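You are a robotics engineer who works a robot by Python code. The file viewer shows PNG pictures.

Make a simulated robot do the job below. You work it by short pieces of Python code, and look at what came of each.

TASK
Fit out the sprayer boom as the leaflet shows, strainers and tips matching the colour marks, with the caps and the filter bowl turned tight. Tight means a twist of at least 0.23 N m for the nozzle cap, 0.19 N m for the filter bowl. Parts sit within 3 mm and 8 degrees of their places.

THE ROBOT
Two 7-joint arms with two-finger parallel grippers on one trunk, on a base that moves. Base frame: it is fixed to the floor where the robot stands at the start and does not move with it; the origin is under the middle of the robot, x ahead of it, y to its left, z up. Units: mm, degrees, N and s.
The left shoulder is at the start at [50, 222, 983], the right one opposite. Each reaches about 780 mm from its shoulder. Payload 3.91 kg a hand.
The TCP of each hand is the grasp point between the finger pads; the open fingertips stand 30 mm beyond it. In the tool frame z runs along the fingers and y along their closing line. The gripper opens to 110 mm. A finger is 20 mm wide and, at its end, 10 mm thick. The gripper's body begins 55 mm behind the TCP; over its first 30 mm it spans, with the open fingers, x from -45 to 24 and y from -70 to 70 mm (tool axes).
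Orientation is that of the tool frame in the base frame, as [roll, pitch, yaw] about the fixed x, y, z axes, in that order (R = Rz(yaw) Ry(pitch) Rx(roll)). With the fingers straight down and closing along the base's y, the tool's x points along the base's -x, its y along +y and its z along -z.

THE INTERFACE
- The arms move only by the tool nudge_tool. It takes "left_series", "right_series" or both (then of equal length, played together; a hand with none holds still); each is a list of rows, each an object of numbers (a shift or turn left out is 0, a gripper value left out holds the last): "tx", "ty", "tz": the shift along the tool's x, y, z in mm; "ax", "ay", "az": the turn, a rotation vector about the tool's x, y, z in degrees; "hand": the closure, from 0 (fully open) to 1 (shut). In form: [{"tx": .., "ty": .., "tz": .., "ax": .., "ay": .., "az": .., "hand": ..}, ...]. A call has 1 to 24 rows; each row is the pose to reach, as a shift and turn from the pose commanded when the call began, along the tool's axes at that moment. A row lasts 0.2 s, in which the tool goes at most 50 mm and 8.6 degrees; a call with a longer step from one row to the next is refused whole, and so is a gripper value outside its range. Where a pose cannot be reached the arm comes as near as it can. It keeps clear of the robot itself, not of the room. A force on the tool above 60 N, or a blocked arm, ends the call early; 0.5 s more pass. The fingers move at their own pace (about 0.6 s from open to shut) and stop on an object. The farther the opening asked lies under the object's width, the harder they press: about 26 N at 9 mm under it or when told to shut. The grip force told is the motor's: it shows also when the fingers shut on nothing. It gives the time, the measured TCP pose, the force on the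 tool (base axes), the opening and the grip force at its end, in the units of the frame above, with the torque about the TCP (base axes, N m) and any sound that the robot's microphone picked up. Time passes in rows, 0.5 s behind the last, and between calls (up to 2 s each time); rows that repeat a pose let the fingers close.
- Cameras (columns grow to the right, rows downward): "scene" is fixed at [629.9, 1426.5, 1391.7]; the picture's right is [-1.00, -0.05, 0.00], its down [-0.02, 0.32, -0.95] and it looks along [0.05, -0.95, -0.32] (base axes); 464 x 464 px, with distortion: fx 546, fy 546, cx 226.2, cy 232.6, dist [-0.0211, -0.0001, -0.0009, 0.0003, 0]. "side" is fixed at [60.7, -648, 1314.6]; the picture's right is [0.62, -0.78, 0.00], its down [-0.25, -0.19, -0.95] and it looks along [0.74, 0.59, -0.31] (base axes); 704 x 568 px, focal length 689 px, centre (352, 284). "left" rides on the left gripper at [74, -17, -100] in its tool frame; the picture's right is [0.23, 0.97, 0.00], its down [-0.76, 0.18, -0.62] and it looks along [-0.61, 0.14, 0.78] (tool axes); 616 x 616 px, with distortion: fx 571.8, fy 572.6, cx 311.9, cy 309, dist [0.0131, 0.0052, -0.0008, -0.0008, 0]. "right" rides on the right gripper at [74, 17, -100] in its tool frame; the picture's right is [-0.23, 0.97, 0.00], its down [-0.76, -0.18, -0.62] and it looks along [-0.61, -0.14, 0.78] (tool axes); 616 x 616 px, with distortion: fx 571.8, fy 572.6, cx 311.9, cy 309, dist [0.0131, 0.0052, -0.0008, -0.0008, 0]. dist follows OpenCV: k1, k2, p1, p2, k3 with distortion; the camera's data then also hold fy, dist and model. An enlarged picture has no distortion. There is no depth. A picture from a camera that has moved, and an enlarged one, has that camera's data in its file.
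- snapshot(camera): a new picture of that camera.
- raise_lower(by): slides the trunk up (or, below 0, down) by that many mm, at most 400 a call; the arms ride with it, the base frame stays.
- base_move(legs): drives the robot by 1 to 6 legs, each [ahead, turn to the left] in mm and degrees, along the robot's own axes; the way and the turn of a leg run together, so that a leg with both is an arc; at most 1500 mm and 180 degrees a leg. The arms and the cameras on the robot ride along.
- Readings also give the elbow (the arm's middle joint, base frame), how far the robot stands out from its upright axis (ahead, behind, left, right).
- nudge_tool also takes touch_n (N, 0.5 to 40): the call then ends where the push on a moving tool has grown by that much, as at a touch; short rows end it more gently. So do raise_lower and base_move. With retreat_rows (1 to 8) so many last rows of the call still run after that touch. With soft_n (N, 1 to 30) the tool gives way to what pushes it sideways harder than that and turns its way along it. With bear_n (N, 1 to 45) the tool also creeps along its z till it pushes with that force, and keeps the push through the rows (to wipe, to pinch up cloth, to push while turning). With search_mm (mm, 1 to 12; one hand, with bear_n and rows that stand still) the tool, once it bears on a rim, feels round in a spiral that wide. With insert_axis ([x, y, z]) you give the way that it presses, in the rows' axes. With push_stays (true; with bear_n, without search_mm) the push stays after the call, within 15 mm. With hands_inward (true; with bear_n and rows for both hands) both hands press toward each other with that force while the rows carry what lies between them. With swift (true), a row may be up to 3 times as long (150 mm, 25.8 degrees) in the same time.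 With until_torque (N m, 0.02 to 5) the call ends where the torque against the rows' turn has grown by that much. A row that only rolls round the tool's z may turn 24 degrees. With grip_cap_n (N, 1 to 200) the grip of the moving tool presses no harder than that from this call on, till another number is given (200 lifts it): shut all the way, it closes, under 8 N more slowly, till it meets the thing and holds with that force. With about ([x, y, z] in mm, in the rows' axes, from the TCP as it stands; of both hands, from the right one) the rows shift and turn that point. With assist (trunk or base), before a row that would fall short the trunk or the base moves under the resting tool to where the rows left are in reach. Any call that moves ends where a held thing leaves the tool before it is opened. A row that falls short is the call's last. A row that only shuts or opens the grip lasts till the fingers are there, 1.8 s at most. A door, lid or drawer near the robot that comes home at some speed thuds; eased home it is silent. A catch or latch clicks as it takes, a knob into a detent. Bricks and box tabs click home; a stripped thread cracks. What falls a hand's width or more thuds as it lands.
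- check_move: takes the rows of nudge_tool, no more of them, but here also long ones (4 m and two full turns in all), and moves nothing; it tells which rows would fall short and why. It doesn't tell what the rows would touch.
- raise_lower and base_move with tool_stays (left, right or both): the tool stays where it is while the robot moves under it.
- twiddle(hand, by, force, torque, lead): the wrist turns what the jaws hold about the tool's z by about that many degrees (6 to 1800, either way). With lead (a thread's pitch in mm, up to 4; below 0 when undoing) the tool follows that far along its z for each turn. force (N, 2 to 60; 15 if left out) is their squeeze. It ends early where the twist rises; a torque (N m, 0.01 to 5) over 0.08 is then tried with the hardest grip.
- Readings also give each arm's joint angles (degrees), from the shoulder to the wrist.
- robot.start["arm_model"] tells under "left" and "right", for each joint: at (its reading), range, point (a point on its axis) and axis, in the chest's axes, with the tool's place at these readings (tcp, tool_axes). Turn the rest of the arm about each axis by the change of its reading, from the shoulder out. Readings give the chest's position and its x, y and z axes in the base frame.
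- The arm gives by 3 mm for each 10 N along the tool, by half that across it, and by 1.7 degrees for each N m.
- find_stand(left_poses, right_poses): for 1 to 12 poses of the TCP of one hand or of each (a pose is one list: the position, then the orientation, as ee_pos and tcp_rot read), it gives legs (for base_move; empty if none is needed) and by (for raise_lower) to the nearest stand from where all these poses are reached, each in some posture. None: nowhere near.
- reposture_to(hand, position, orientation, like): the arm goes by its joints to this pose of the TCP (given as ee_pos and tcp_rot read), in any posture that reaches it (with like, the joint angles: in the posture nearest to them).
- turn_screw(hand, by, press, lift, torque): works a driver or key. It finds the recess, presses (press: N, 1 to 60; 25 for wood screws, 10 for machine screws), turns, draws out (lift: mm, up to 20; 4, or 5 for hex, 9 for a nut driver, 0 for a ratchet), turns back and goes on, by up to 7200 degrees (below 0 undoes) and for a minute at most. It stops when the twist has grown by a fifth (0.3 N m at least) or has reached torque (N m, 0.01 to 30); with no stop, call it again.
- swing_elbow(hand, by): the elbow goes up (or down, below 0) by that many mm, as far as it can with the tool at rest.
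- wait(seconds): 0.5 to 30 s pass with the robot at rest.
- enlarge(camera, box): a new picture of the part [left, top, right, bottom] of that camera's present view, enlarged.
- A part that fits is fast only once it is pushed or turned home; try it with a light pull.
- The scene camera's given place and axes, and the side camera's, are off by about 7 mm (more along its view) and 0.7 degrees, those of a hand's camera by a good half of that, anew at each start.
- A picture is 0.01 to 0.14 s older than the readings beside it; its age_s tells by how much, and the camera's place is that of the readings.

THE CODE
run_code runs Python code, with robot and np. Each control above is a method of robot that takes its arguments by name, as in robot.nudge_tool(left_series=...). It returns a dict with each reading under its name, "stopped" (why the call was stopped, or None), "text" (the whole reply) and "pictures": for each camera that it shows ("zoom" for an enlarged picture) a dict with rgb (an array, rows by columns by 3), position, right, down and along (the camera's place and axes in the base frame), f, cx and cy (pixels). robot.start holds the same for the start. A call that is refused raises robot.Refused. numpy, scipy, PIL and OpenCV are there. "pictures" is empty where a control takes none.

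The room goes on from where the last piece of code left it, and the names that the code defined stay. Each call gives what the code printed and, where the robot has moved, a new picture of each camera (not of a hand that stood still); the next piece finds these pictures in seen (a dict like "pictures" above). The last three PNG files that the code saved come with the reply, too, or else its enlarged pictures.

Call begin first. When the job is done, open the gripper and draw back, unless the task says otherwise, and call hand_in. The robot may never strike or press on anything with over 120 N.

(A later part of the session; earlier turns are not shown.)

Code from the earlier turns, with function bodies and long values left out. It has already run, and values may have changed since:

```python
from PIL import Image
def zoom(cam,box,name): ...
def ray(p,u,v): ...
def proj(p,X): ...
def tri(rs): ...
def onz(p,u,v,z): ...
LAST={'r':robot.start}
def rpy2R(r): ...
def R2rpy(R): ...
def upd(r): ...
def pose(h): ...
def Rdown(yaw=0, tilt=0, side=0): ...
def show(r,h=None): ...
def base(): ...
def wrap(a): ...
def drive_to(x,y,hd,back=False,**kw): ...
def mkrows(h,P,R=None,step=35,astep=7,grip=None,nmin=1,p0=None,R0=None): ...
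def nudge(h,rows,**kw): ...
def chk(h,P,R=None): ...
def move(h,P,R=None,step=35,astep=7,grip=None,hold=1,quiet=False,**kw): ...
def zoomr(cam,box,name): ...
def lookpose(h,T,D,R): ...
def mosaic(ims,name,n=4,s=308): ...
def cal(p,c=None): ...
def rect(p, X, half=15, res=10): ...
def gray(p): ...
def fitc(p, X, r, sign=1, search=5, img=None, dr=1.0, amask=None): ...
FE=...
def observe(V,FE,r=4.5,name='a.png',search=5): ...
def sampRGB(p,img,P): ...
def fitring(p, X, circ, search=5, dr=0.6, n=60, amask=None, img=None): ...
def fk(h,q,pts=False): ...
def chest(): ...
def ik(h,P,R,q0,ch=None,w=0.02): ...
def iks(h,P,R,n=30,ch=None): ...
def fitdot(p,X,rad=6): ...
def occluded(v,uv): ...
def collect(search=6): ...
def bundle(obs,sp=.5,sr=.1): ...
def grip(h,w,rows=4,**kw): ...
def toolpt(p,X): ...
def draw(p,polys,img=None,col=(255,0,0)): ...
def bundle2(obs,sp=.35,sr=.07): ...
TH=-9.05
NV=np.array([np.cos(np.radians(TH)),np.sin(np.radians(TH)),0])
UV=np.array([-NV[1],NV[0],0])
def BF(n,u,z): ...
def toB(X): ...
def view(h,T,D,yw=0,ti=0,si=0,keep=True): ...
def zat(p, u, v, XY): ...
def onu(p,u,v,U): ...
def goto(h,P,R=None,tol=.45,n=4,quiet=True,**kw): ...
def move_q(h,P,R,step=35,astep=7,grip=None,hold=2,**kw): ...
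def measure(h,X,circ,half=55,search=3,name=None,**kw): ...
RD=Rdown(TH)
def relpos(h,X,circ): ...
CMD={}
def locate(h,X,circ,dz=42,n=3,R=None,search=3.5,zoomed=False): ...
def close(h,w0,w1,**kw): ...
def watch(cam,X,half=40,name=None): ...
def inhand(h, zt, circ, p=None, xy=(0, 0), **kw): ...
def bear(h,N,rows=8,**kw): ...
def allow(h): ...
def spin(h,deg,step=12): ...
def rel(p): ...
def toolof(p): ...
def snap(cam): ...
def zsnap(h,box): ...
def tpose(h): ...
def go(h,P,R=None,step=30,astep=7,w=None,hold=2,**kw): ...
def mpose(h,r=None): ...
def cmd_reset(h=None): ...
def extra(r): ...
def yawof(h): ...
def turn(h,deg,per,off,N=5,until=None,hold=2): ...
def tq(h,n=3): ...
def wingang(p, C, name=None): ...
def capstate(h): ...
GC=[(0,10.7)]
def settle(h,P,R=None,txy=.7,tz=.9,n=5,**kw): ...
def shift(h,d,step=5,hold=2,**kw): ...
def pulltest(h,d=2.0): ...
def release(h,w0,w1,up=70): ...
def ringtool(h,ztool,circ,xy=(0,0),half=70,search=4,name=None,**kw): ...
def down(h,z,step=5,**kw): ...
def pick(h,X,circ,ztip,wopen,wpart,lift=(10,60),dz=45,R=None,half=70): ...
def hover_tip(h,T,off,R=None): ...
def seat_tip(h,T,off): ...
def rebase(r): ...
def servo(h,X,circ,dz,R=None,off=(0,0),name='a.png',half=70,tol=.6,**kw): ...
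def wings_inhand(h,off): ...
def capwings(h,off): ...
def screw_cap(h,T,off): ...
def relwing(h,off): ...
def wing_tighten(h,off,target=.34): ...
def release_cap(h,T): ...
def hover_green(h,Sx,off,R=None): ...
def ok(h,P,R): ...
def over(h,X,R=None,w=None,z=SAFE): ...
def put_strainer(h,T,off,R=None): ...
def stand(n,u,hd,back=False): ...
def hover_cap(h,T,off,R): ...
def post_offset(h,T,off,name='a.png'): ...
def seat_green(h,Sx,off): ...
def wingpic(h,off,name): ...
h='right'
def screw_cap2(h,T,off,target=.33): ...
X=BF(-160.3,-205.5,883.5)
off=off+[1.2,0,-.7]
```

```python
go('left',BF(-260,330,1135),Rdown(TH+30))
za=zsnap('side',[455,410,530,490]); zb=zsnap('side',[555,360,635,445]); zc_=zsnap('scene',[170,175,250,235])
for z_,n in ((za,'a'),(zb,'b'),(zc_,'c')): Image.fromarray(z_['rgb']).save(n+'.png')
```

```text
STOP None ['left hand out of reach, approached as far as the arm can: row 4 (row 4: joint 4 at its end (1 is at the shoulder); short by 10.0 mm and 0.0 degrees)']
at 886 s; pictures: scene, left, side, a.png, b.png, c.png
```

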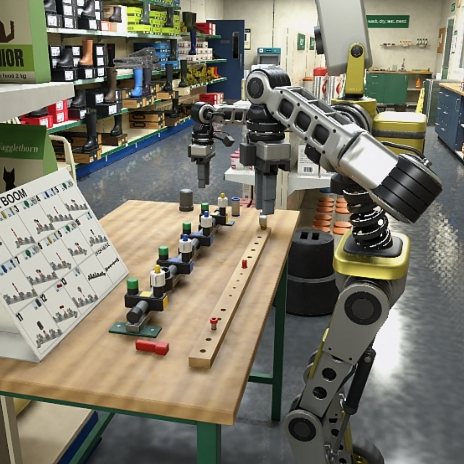

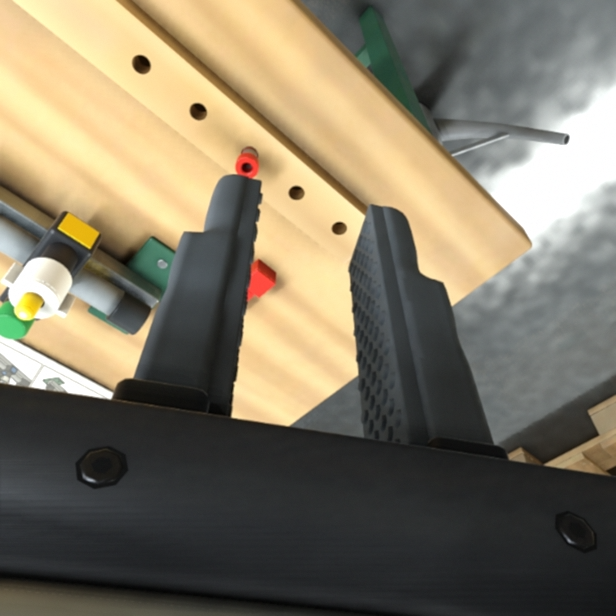

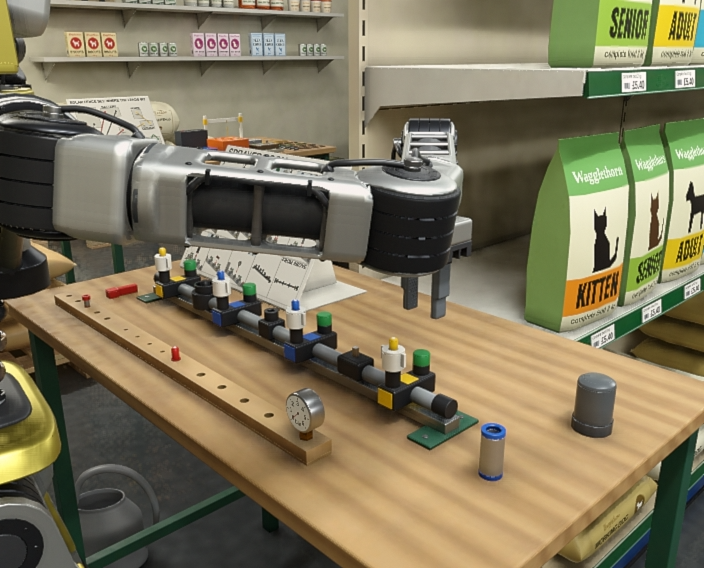

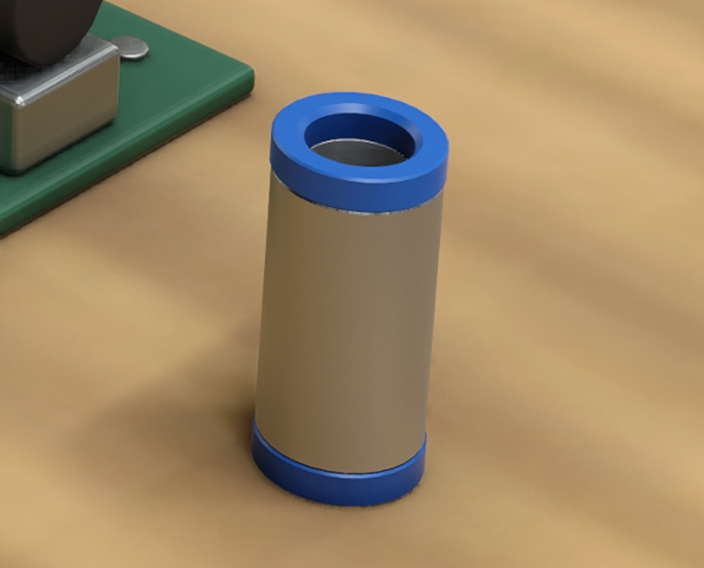

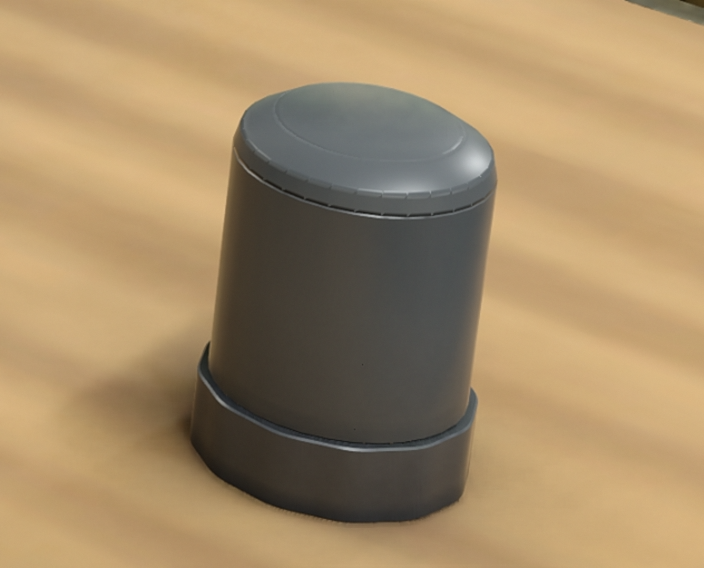

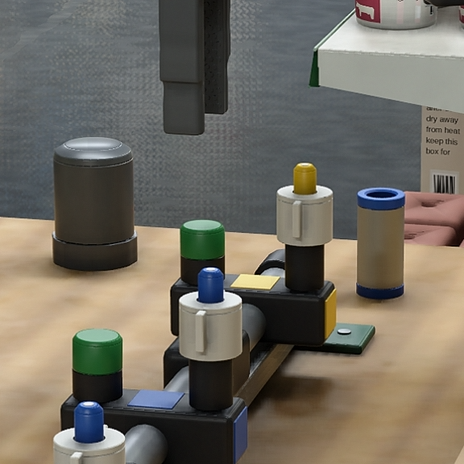

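```python
qa,qb,qc=cal(za),cal(zb),cal(zc_)
E,e=tri([ray(qa,360,135),ray(qc,381,193)]); print('element',toB(E),e,zat(qa,271,135,E),zat(qa,449,140,E),zat(qa,251,445,E),zat(qa,425,462,E))
Bw,e=tri([ray(qb,368,122),ray(qc,93,144)]); print('bowl',toB(Bw),e,zat(qb,233,148,Bw),zat(qb,496,175,Bw),zat(qb,190,432,Bw),zat(qb,466,478,Bw),zat(qb,198,365,Bw),zat(qb,478,408,Bw),zat(qb,275,110,Bw))
over('right',E,w=46); go('right',E+[0,0,60],RD)
C,rs,q=measure('right',E,[(0,9.5),(0,13.7)],half=80,search=5,dr=1,name='a.png'); print(toB(C),rs,q)
```

```text
element [ -36.1 -465.9  910. ] [0.11636863360903944, 0.11636863360921175] (908.1, np.float64(-14.1)) (910.9, np.float64(13.9)) (850.1, np.float64(-13.9)) (851.1, np.float64(14.2))
bowl [ 147.1 -494.2  921.4] [0.5189660340945917, 0.5189660340946969] (912.4, np.float64(-23.7)) (915.4, np.float64(24.0)) (849.7, np.float64(-25.7)) (850.4, np.float64(25.9)) (864.7, np.float64(-25.6)) (865.9, np.float64(26.3)) (921.6, np.float64(-16.8))
[ -35.1 -465.1  910. ] [ 9.  13.9] 0.65
at 890 s; pictures: scene, right, side, a.png
```

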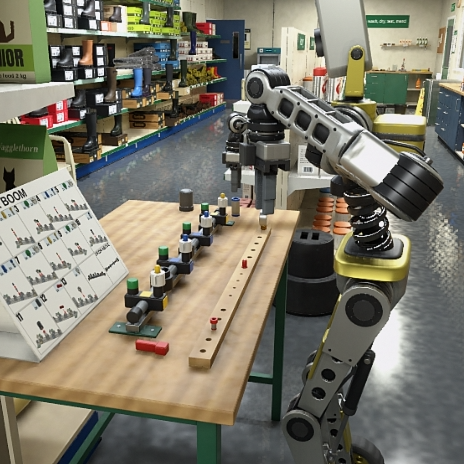

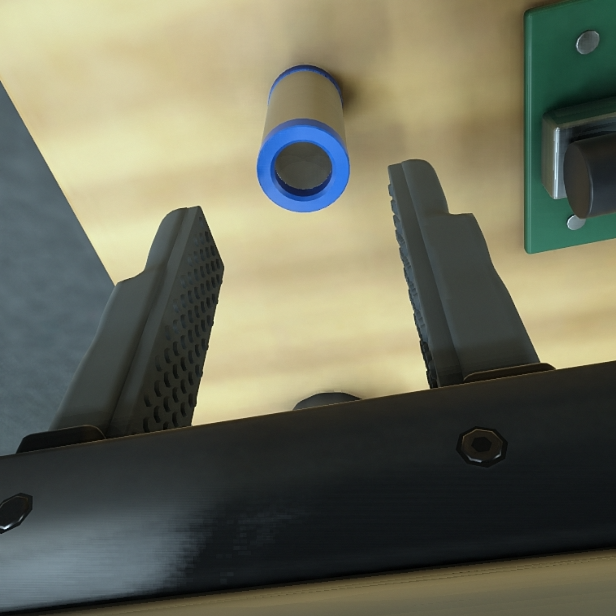

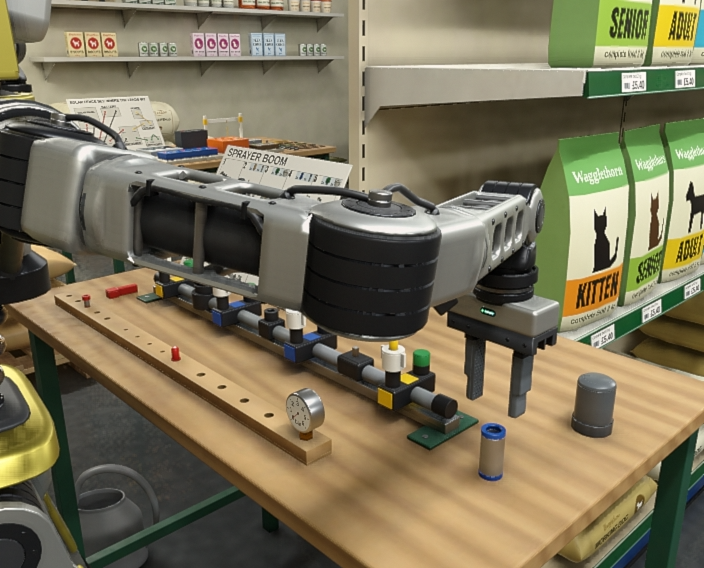

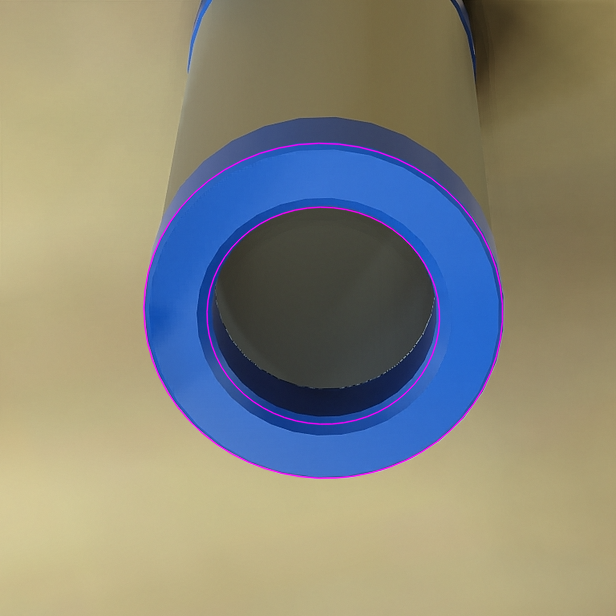

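```python
print(CMD)
print(C, toB(C))
from PIL import Image
p=snap('right'); Image.fromarray(p['rgb']).save('a.png')
p=snap('side'); Image.fromarray(p['rgb']).save('b.png')
p=snap('scene'); Image.fromarray(p['rgb']).save('c.png')
```

```text
{'left': [array([ 617.6,  470.3, 1136.6]), array([[-0.9, -0.3, -0. ],
       [-0.3,  0.9, -0. ],
       [ 0. , -0. , -1. ]]), 1.0], 'right': [array([ 704.6, -349.4,  969.7]), array([[-1. ,  0.2,  0. ],
       [ 0.2,  1. , -0. ],
       [-0. , -0. , -1. ]]), 1.7]}
[ 705.1 -349.4  910. ] [ -35.1 -465.1  910. ]
at 890 s; pictures: a.png, b.png, c.png
```

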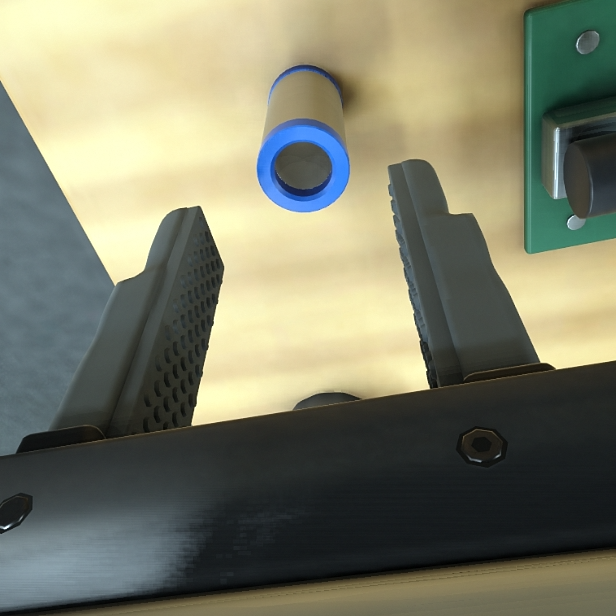

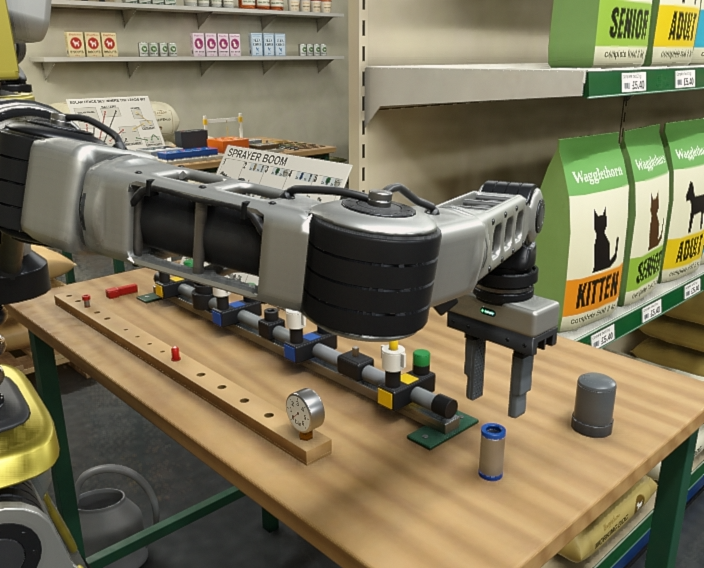

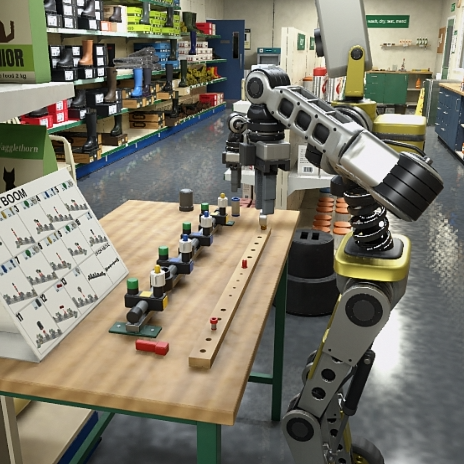

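```python
h='right'
ELc=[(0,9.0),(0,13.9)]
offE=pick(h,C,ELc,886,46,28,lift=(10,70),dz=45)
print(offE)
watch('side',CMD[h][0]-[0,0,30],70,'c.png');
```

```text
servo [-1.31, 0.57] [8.78, 14.06] 0.88
  servo [-0.12, -0.7] [8.74, 13.98] 0.93
  servo [0.35, 0.5] [8.7, 13.92] 0.97
  servo [0.18, 0.23] [8.72, 13.94] 0.97
  at [ -34.6 -465.   956.9]
closed w 26.7 g 24.8 F [-0.8, -0.5, 0.0] T [0.03, 0.01, 0.03] None
pull F [-0.3, -0.6, -1.7] 26.7
lift F [0.8, 0.6, 0.4] 26.7 zt 6.2
in hand [1.  0.2 6.2] [ 8.7 13.8] 0.59
[1.  0.2 6.2]
at 901 s; pictures: scene, right, side, a.png, b.png, c.png
```

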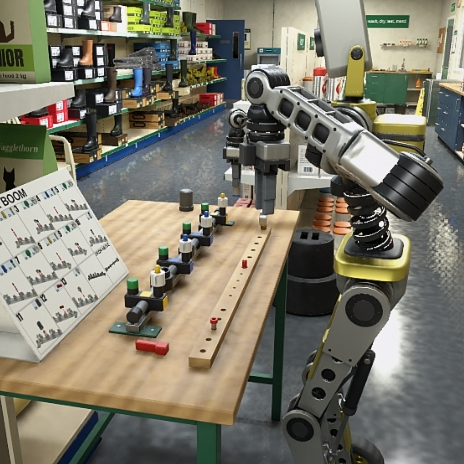

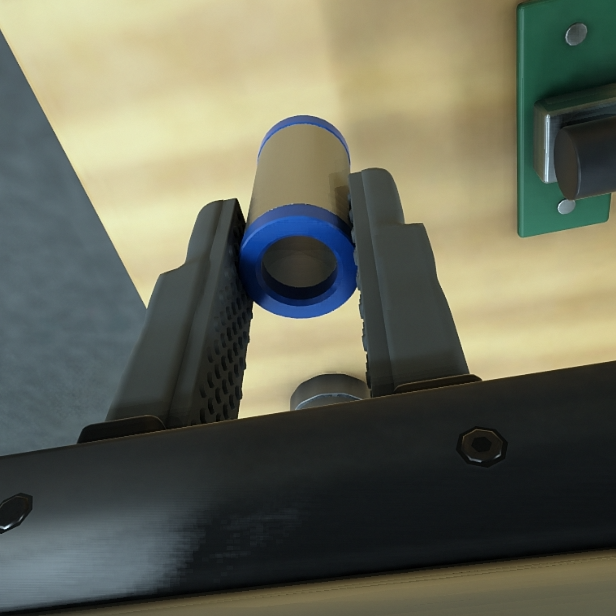

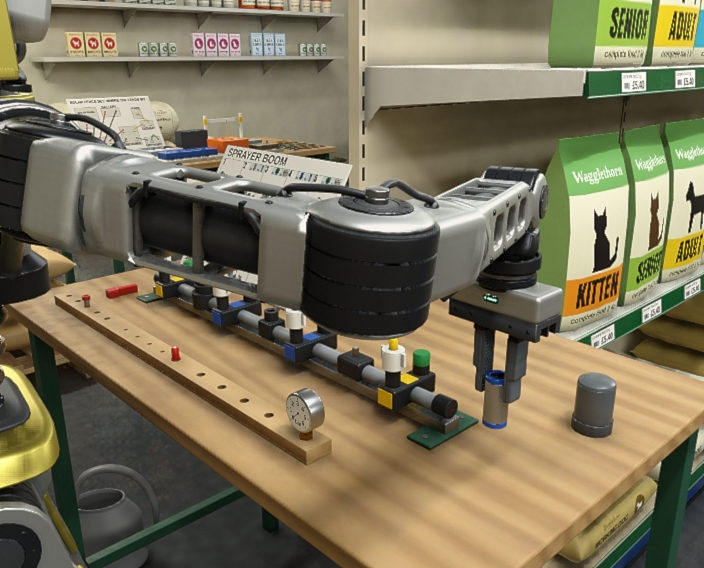

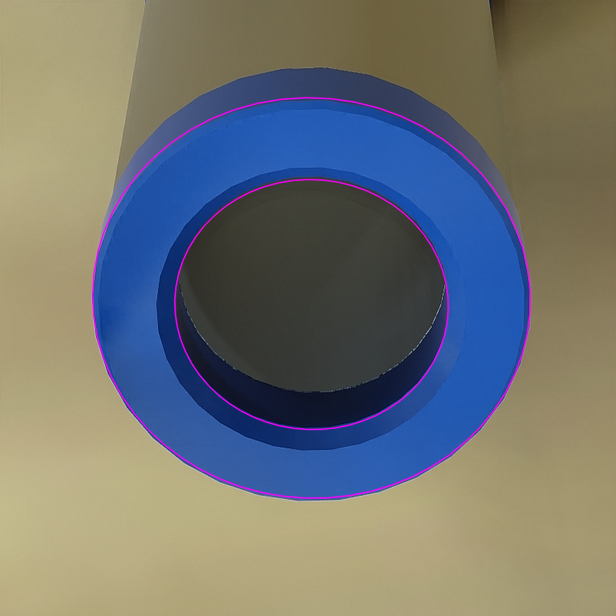

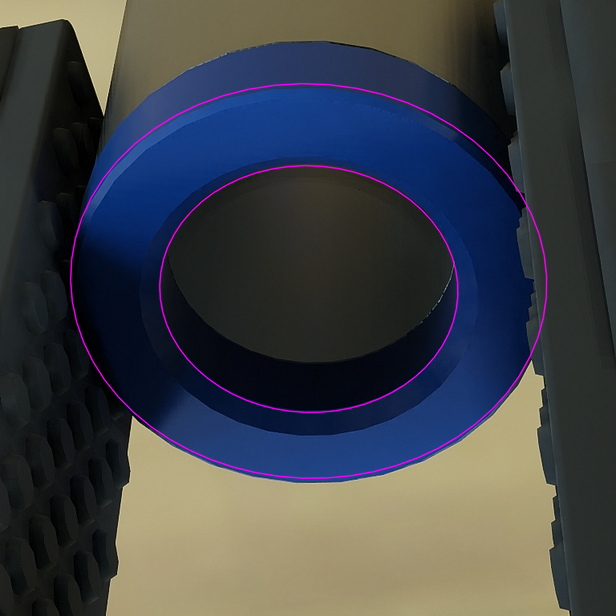

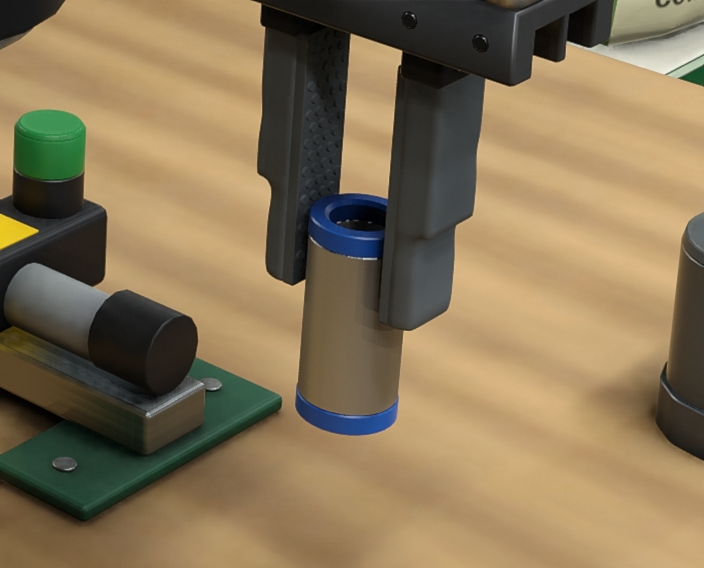

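```python
h='right'
P=CMD[h][0].copy(); go(h,[P[0],P[1],1100],step=20)
ok(h,BF(-100,-300,1100),RD); r=go(h,BF(-100,-300,1100),RD)
rebase(robot.base_move(legs=[[0,47]]))
FH=BF(0,200.4,915.3)
print(chk(h,FH+[0,0,170],RD)['text'], chk(h,FH+[0,0,45],RD)['text'])
show(LAST['r']); print(toB(CMD[h][0]))
```

```text
base [-433.6  -40.3] hd 40.05 None [413.0, 293.0, 543.0, 524.0] []
every row is in reach every row is in reach
t=907.5 stop=None
 left pos [291.4, 539.9, 1137.9] rot [-179.8, -0.2, -111.5] F [-0.1, 0.0, -0.9] T [0.04, -0.02, -0.02] w 25.8 g 0.1 q [99.4, 124.8, -61.2, 143.1, -62.1, 115.5, -119.3]
 right pos [801.9, 139.4, 1100.9] rot [179.8, 0.0, -141.5] F [0.0, 0.6, 1.6] T [0.01, 0.01, 0.02] w 26.7 g 24.5 q [86.1, 55.6, -68.9, 120.3, -82.7, 106.5, -122.1]
[ -16.2   31.6 1099.7]
at 907 s; pictures: scene, right, left, side
```

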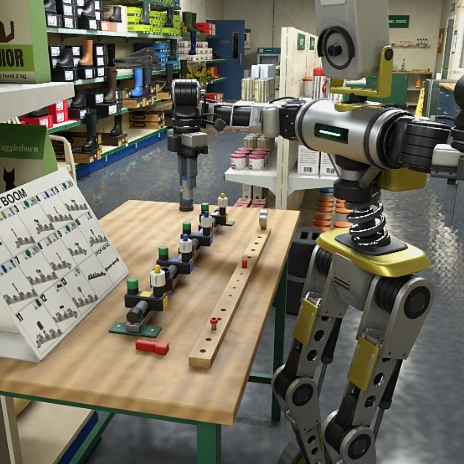

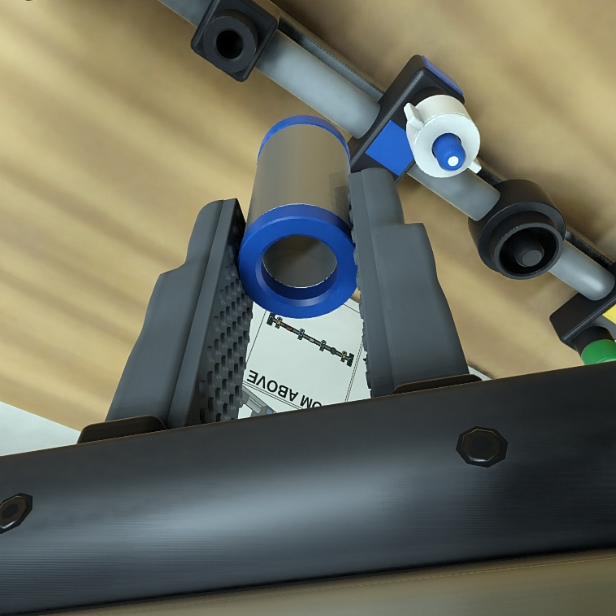

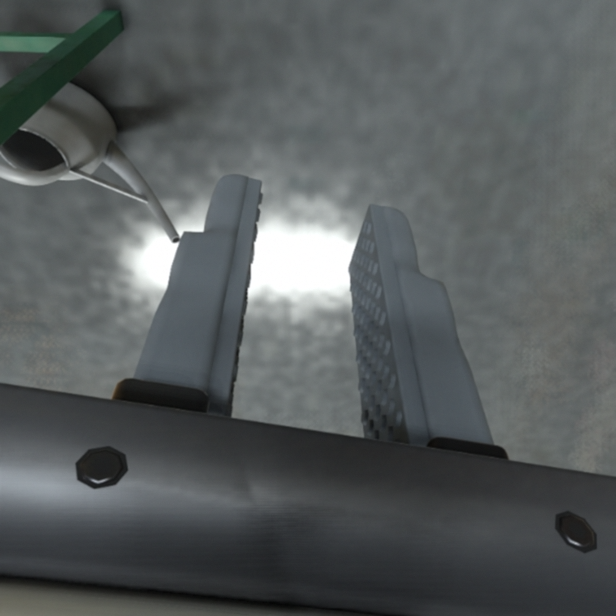

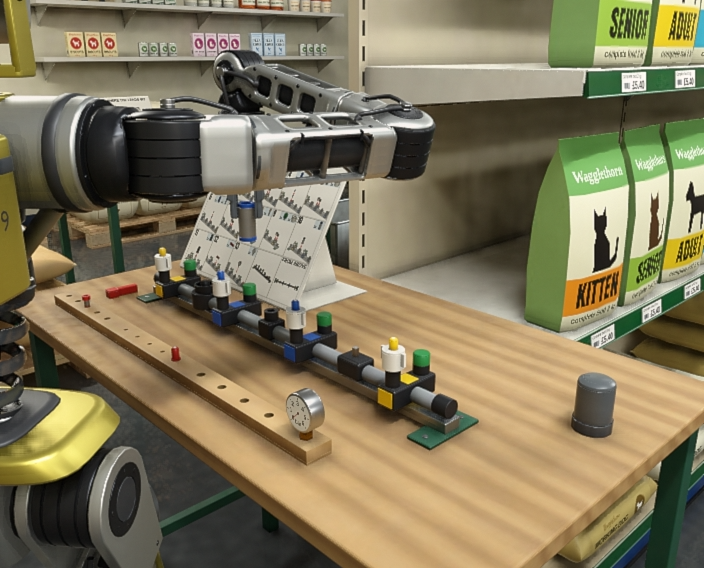

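```python
h='right'
r=go(h,FH+[0,0,185],RD); r=go(h,FH+[0,0,150],RD)
p0=snap(h); uv=proj(cal(p0),FH)[0]
p=zsnap(h,[uv[0]-75,uv[1]-75,uv[0]+75,uv[1]+75])
th=np.linspace(0,2*np.pi,60)
cc=lambda X,r_:X+r_*np.stack([np.cos(th),np.sin(th),0*th],1)
im=np.clip(p['rgb']*2.,0,255).astype(np.uint8)
Image.fromarray(im).save('a.png')
Image.fromarray(draw(p,[cc(FH,19.9),cc(FH+[0,0,5.7],8.2),cc(FH-[0,0,13.5],25.7)],im,(255,0,255))).save('b.png')
watch('scene',FH+[0,0,20],55,'c.png');
```

```text
at 910 s; pictures: scene, right, side, a.png, b.png, c.png
```

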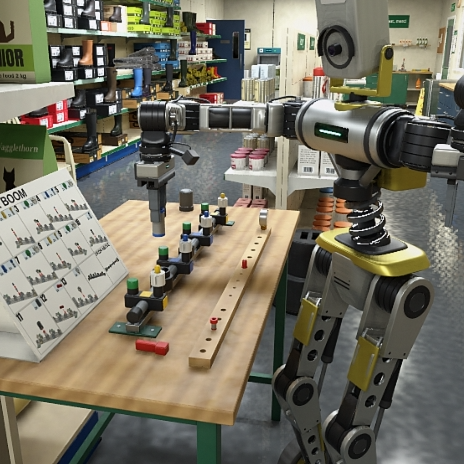

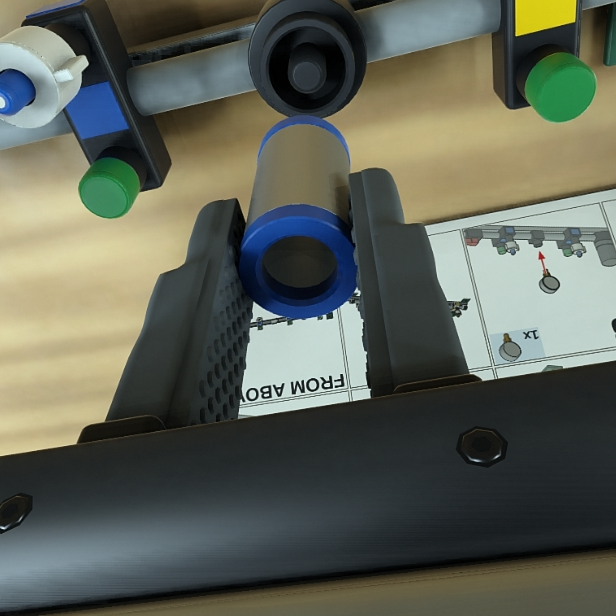

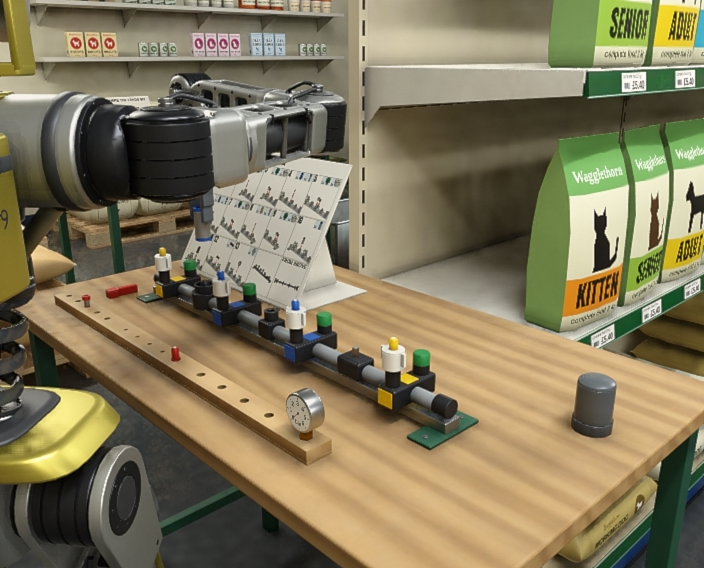

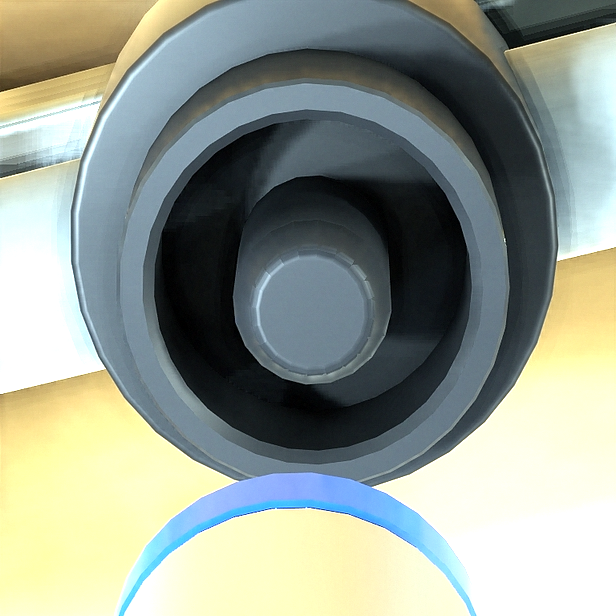

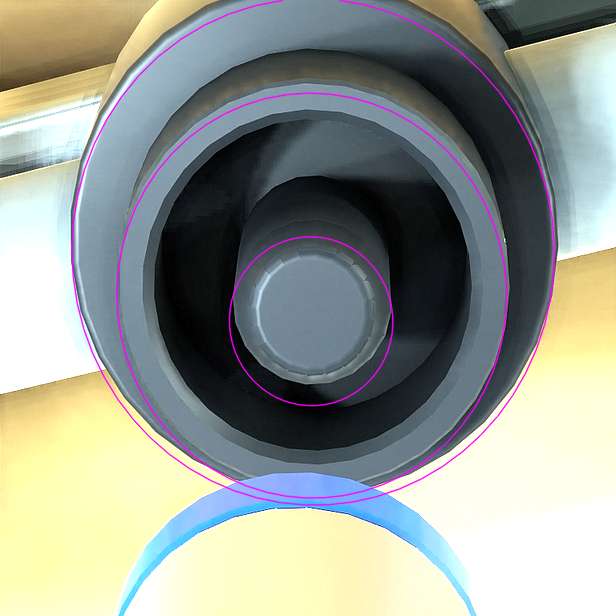

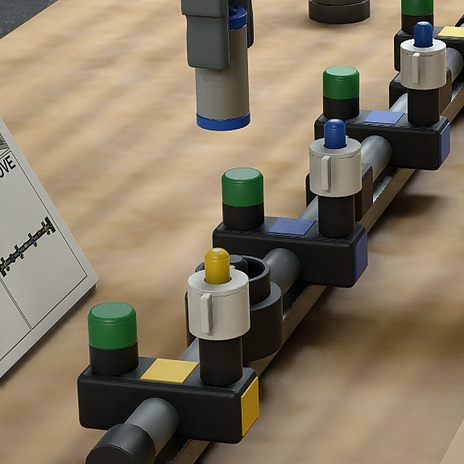

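```python
h='right'
NK=[(0,19.9),(0,17.5)]
m,rs,q=ringtool(h,CMD[h][0][2]-FH[2],NK,half=75,name='a.png'); print(m,rs,q, toB(CMD[h][0]+CMD[h][1]@m))
p0=snap(h); uv=proj(cal(p0),toolpt(p0,[1,0,50]))[0]
p=zsnap(h,[uv[0]-70,uv[1]-70,uv[0]+70,uv[1]+70])
c=lambda x,y,z_,r_:toolpt(p,np.array([x,y,z_])+r_*np.stack([np.cos(th),np.sin(th),0*th],1))
Image.fromarray(draw(p,[c(1,.2,65.7,14),c(1,.2,61.2,14)],None,(255,0,255))).save('b.png')
```

```text
[  2.2   1.  149.9] [19.8 17.3] 0.8333333333333334 [ -1.7 201.2 915.3]
at 910 s; pictures: a.png, b.png
```

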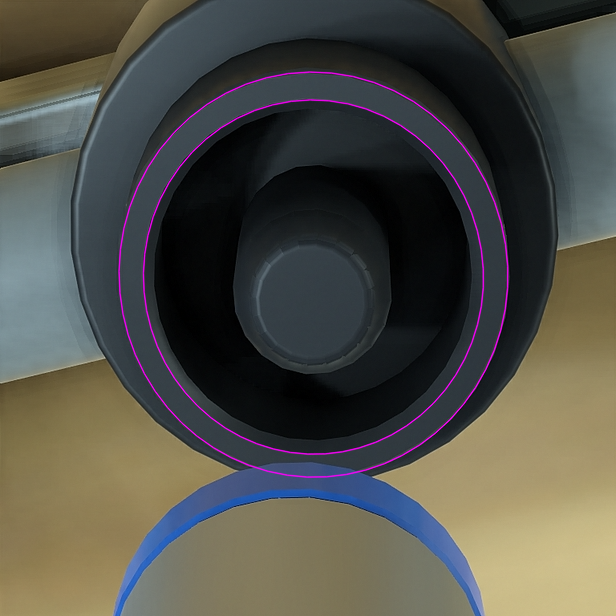

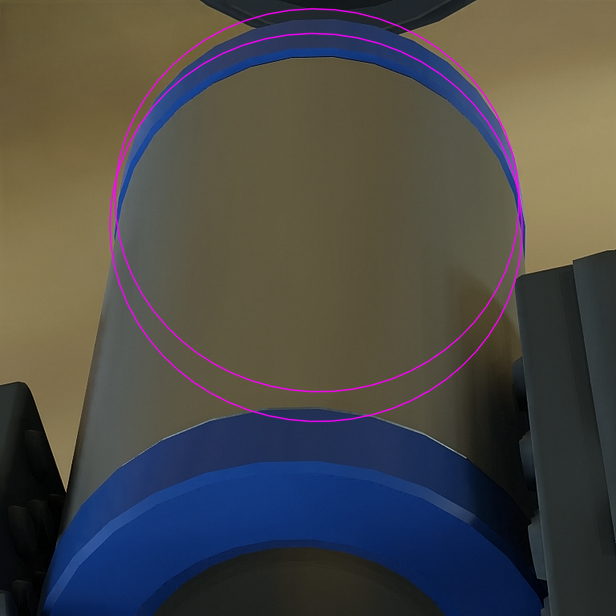

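```python
h='right'
offE=np.array([0.5,0.4,6.2])
servo(h,BF(-1,200.8,915.3),NK,125,off=offE[:2],half=85,tol=0.5)
r=down(h,921+66.2+5,touch_n=3); print(r['stopped'],toB(CMD[h][0]))
watch('scene',FH+[0,0,10],35,'b.png'); watch('side',FH+[0,0,10],35,'c.png');
```

```text
servo [0.63, 0.52] [19.69, 17.28] 0.62
  servo [-0.56, -0.24] [19.68, 17.26] 0.61
  servo [-0.61, -0.33] [19.69, 17.28] 0.61
  servo [-0.85, -0.35] [19.75, 17.34] 0.61
  servo [0.39, 0.39] [19.74, 17.32] 0.66
  at [  -1.   200.9 1044.3]
None [ -0.5 200.4 992.2]
at 918 s; pictures: scene, right, side, a.png, b.png, c.png
```

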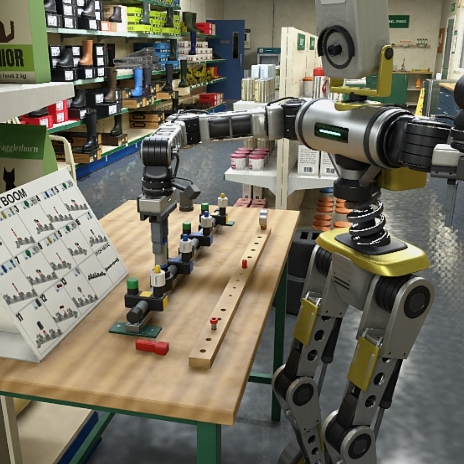

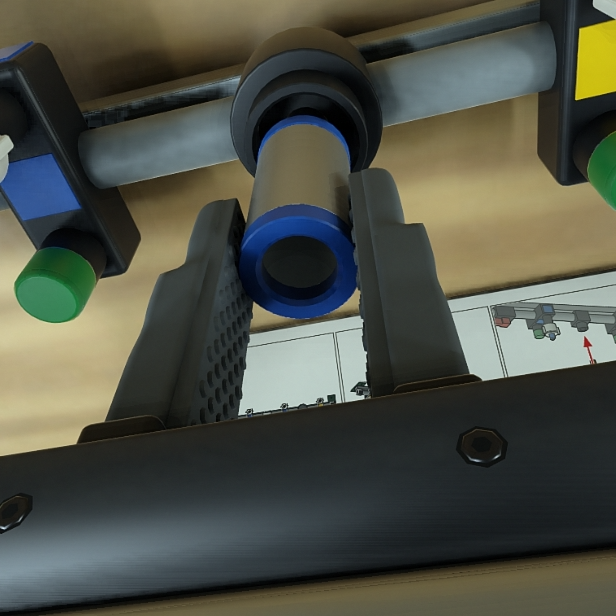

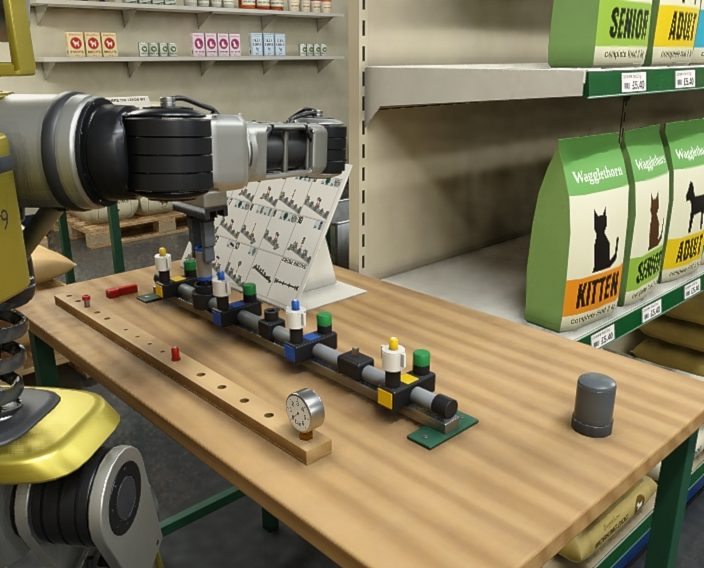

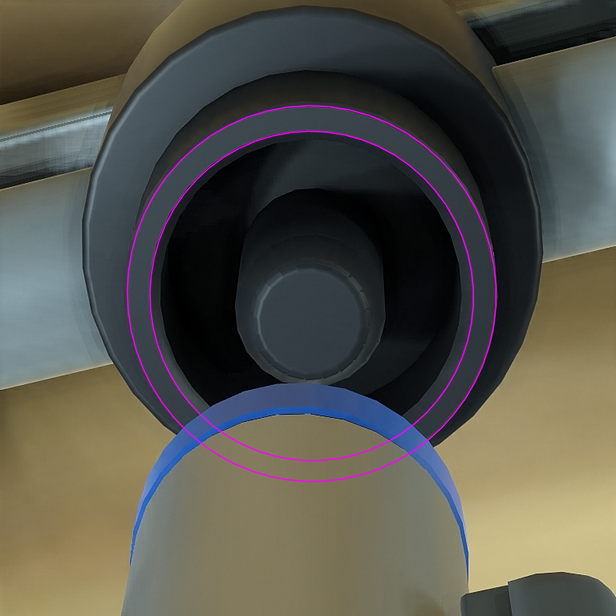

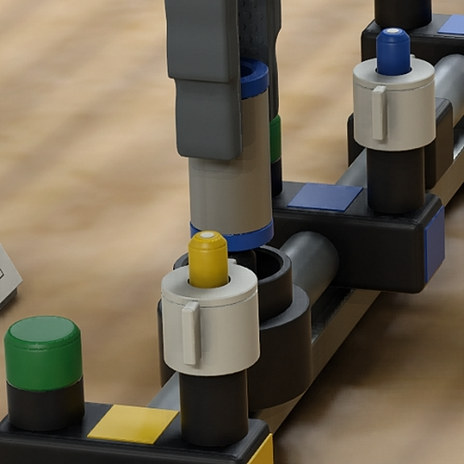

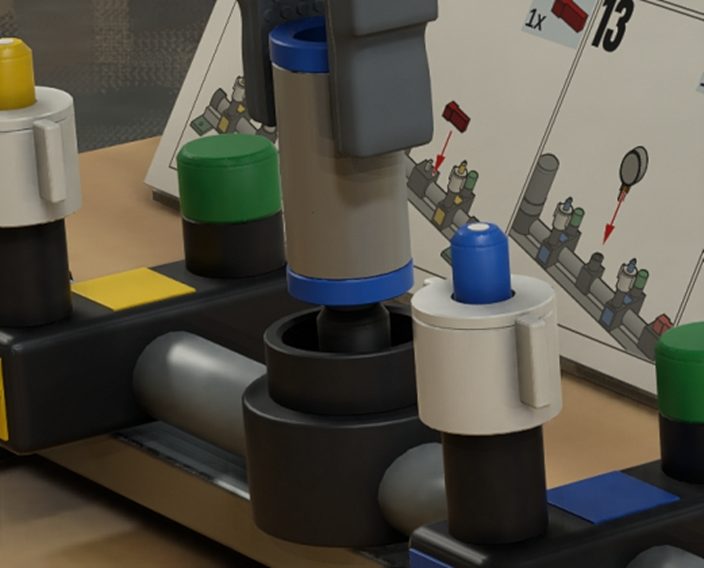

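```python
h='right'
r=down(h,901+66.2-3,step=2,touch_n=4); print(r['stopped'],toB(CMD[h][0]),'bottom',CMD[h][0][2]-66.2,r[h+'_wrist_force'],extra(r))
watch('scene',FH+[0,0,10],35,'b.png'); watch('side',FH+[0,0,10],35,'c.png');
```

```text
STOP stopped in row 15 (right hand): the force on the tool changed by as much as was asked; the commanded pose now lies on the row's line, as far along as the tool got []
stopped in row 15 (right hand): the force on the tool changed by as much as was asked; the commanded pose now lies on the row's line, as far along as the tool got [ -0.2 201.  968.3] bottom 902.1136717021242 [0.0, -0.6, 0.8] ["stopped in row 15 (right hand): the force on the tool changed by as much as was asked; the commanded pose now lies on the row's line, as far along as the tool got"]
at 922 s; pictures: scene, right, side, b.png, c.png
```

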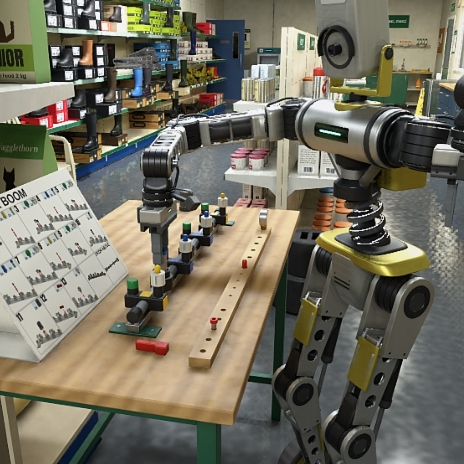

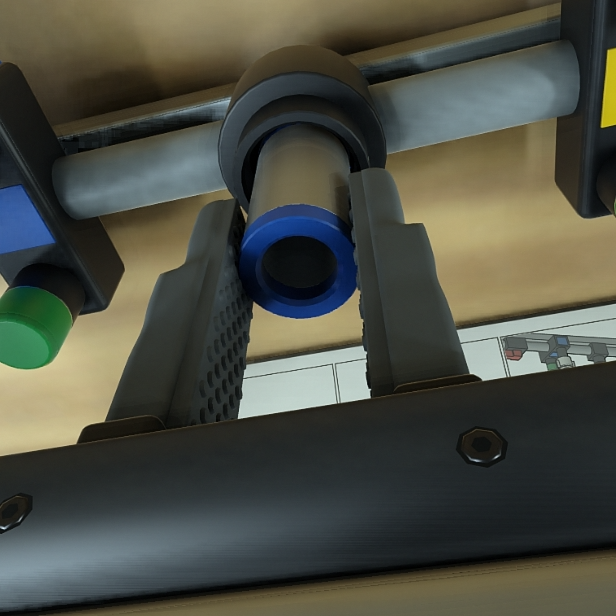

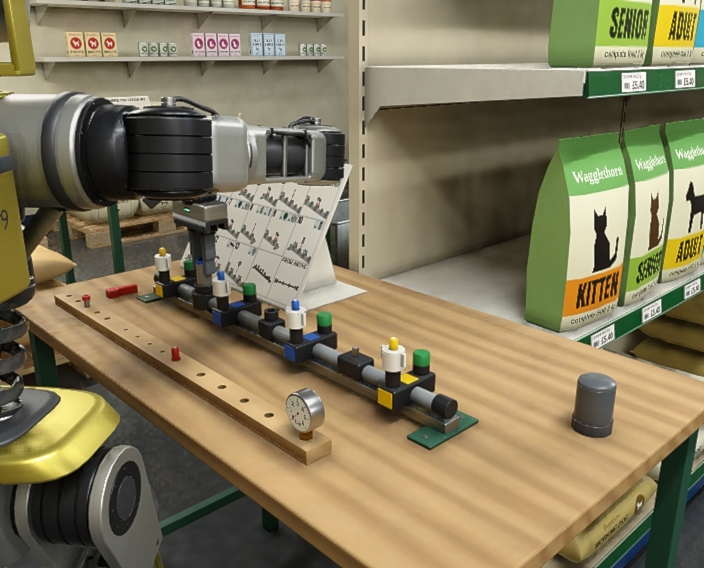

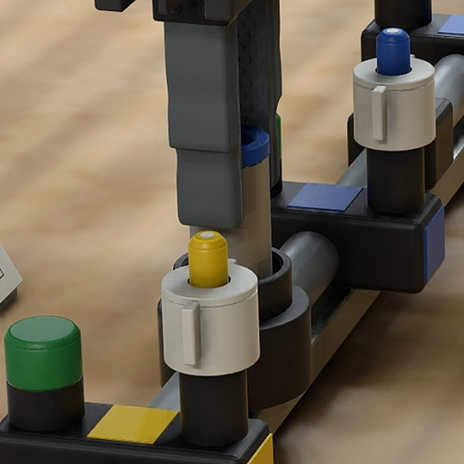

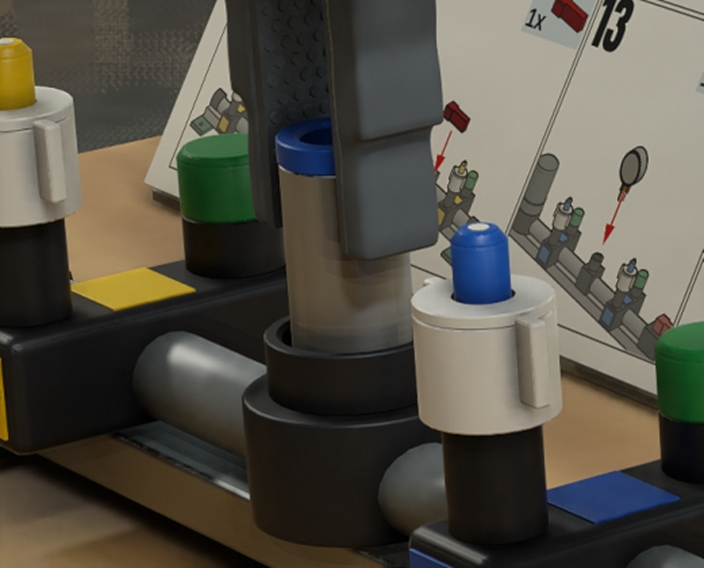

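```python
h='right'
r=bear(h,8,6); r=bear(h,14,6); print('bottom',mpose(h)[0][2]-66.2)
for i in range(7):
    r=nudge(h,[{'tz':-1.5}]*3); f=r[h+'_wrist_force'][2]; print(i,f,round(mpose(h)[0][2]-66.2,1))
    if f<-2.5: break
r=bear(h,10,5); print('bottom',mpose(h)[0][2]-66.2)
m,rs,q=ringtool(h,6.2,ELc,name='a.png',half=80); print(m,rs,q)
```

```text
bear 8 moved [0.4 0.  0. ] z 968.1 F [-0.4, 0.3, 7.3] [-0.66, -0.14, 7.2] T [-0.04, 0.06, 0.02] w 26.7 None []
bear 14 moved [ 0.   0.1 -0.1] z 968.0 F [-0.7, -0.7, 13.3] [-0.47, -0.69, 12.83] T [-0.08, 0.05, -0.04] w 26.7 None []
bottom 902.1088949845455
0 12.4 902.1
1 8.9 902.0
2 4.5 901.7
3 1.7 901.9
4 -1.1 902.5
5 1.1 904.6
6 -0.2 905.6
bear 10 moved [-0.4 -1.6 -2.9] z 968.6 F [0.0, -2.3, 9.9] [-0.77, -1.78, 7.67] T [-0.04, 0.05, 0.01] w 26.7 None []
bottom 903.2527275585885
[0.9 0.3 6.2] [ 8.7 13.8] 0.6166666666666667
at 931 s; pictures: scene, side, a.png
```

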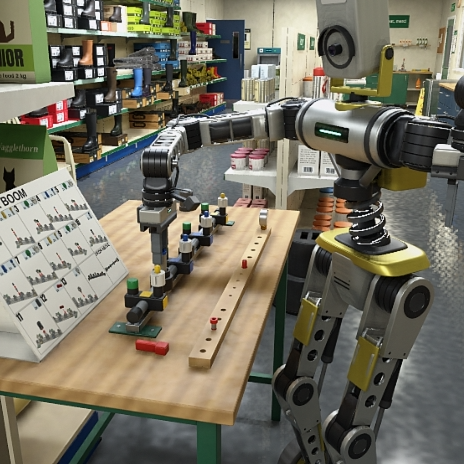

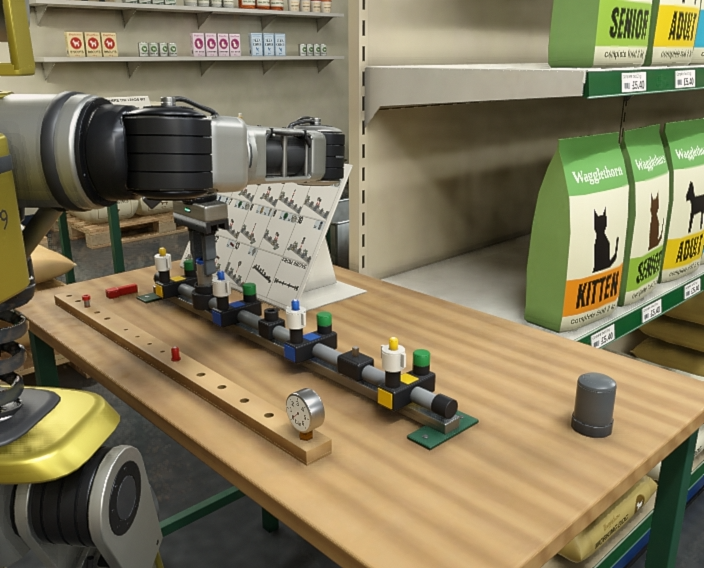

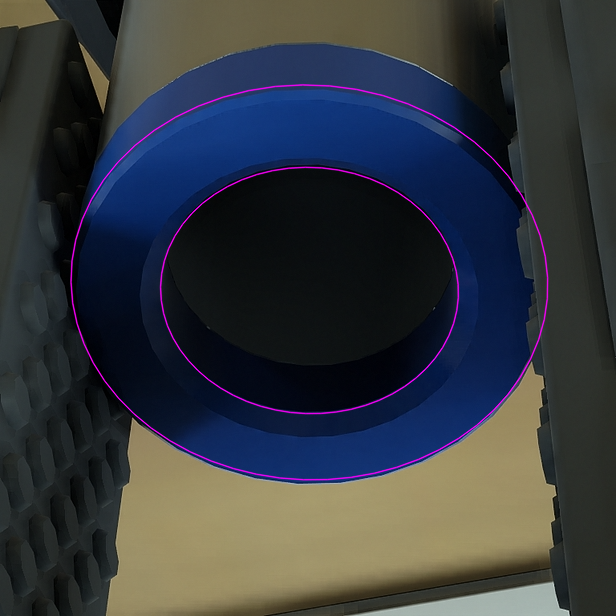

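```python
h='right'
release(h,27,46,up=60)
m,rs,q=ringtool(h,CMD[h][0][2]-962,ELc,name='a.png',half=80); print(m,rs,q,toB(mpose(h)[0]+mpose(h)[1]@m))
watch('scene',FH+[0,0,20],35,'b.png'); watch('side',FH+[0,0,20],35,'c.png');
```

```text
[ 0.2  0.  63.3] [ 8.8 14.1] 0.8583333333333333 [ -0.4 200.8 960.8]
at 934 s; pictures: scene, right, side, a.png, b.png, c.png
```

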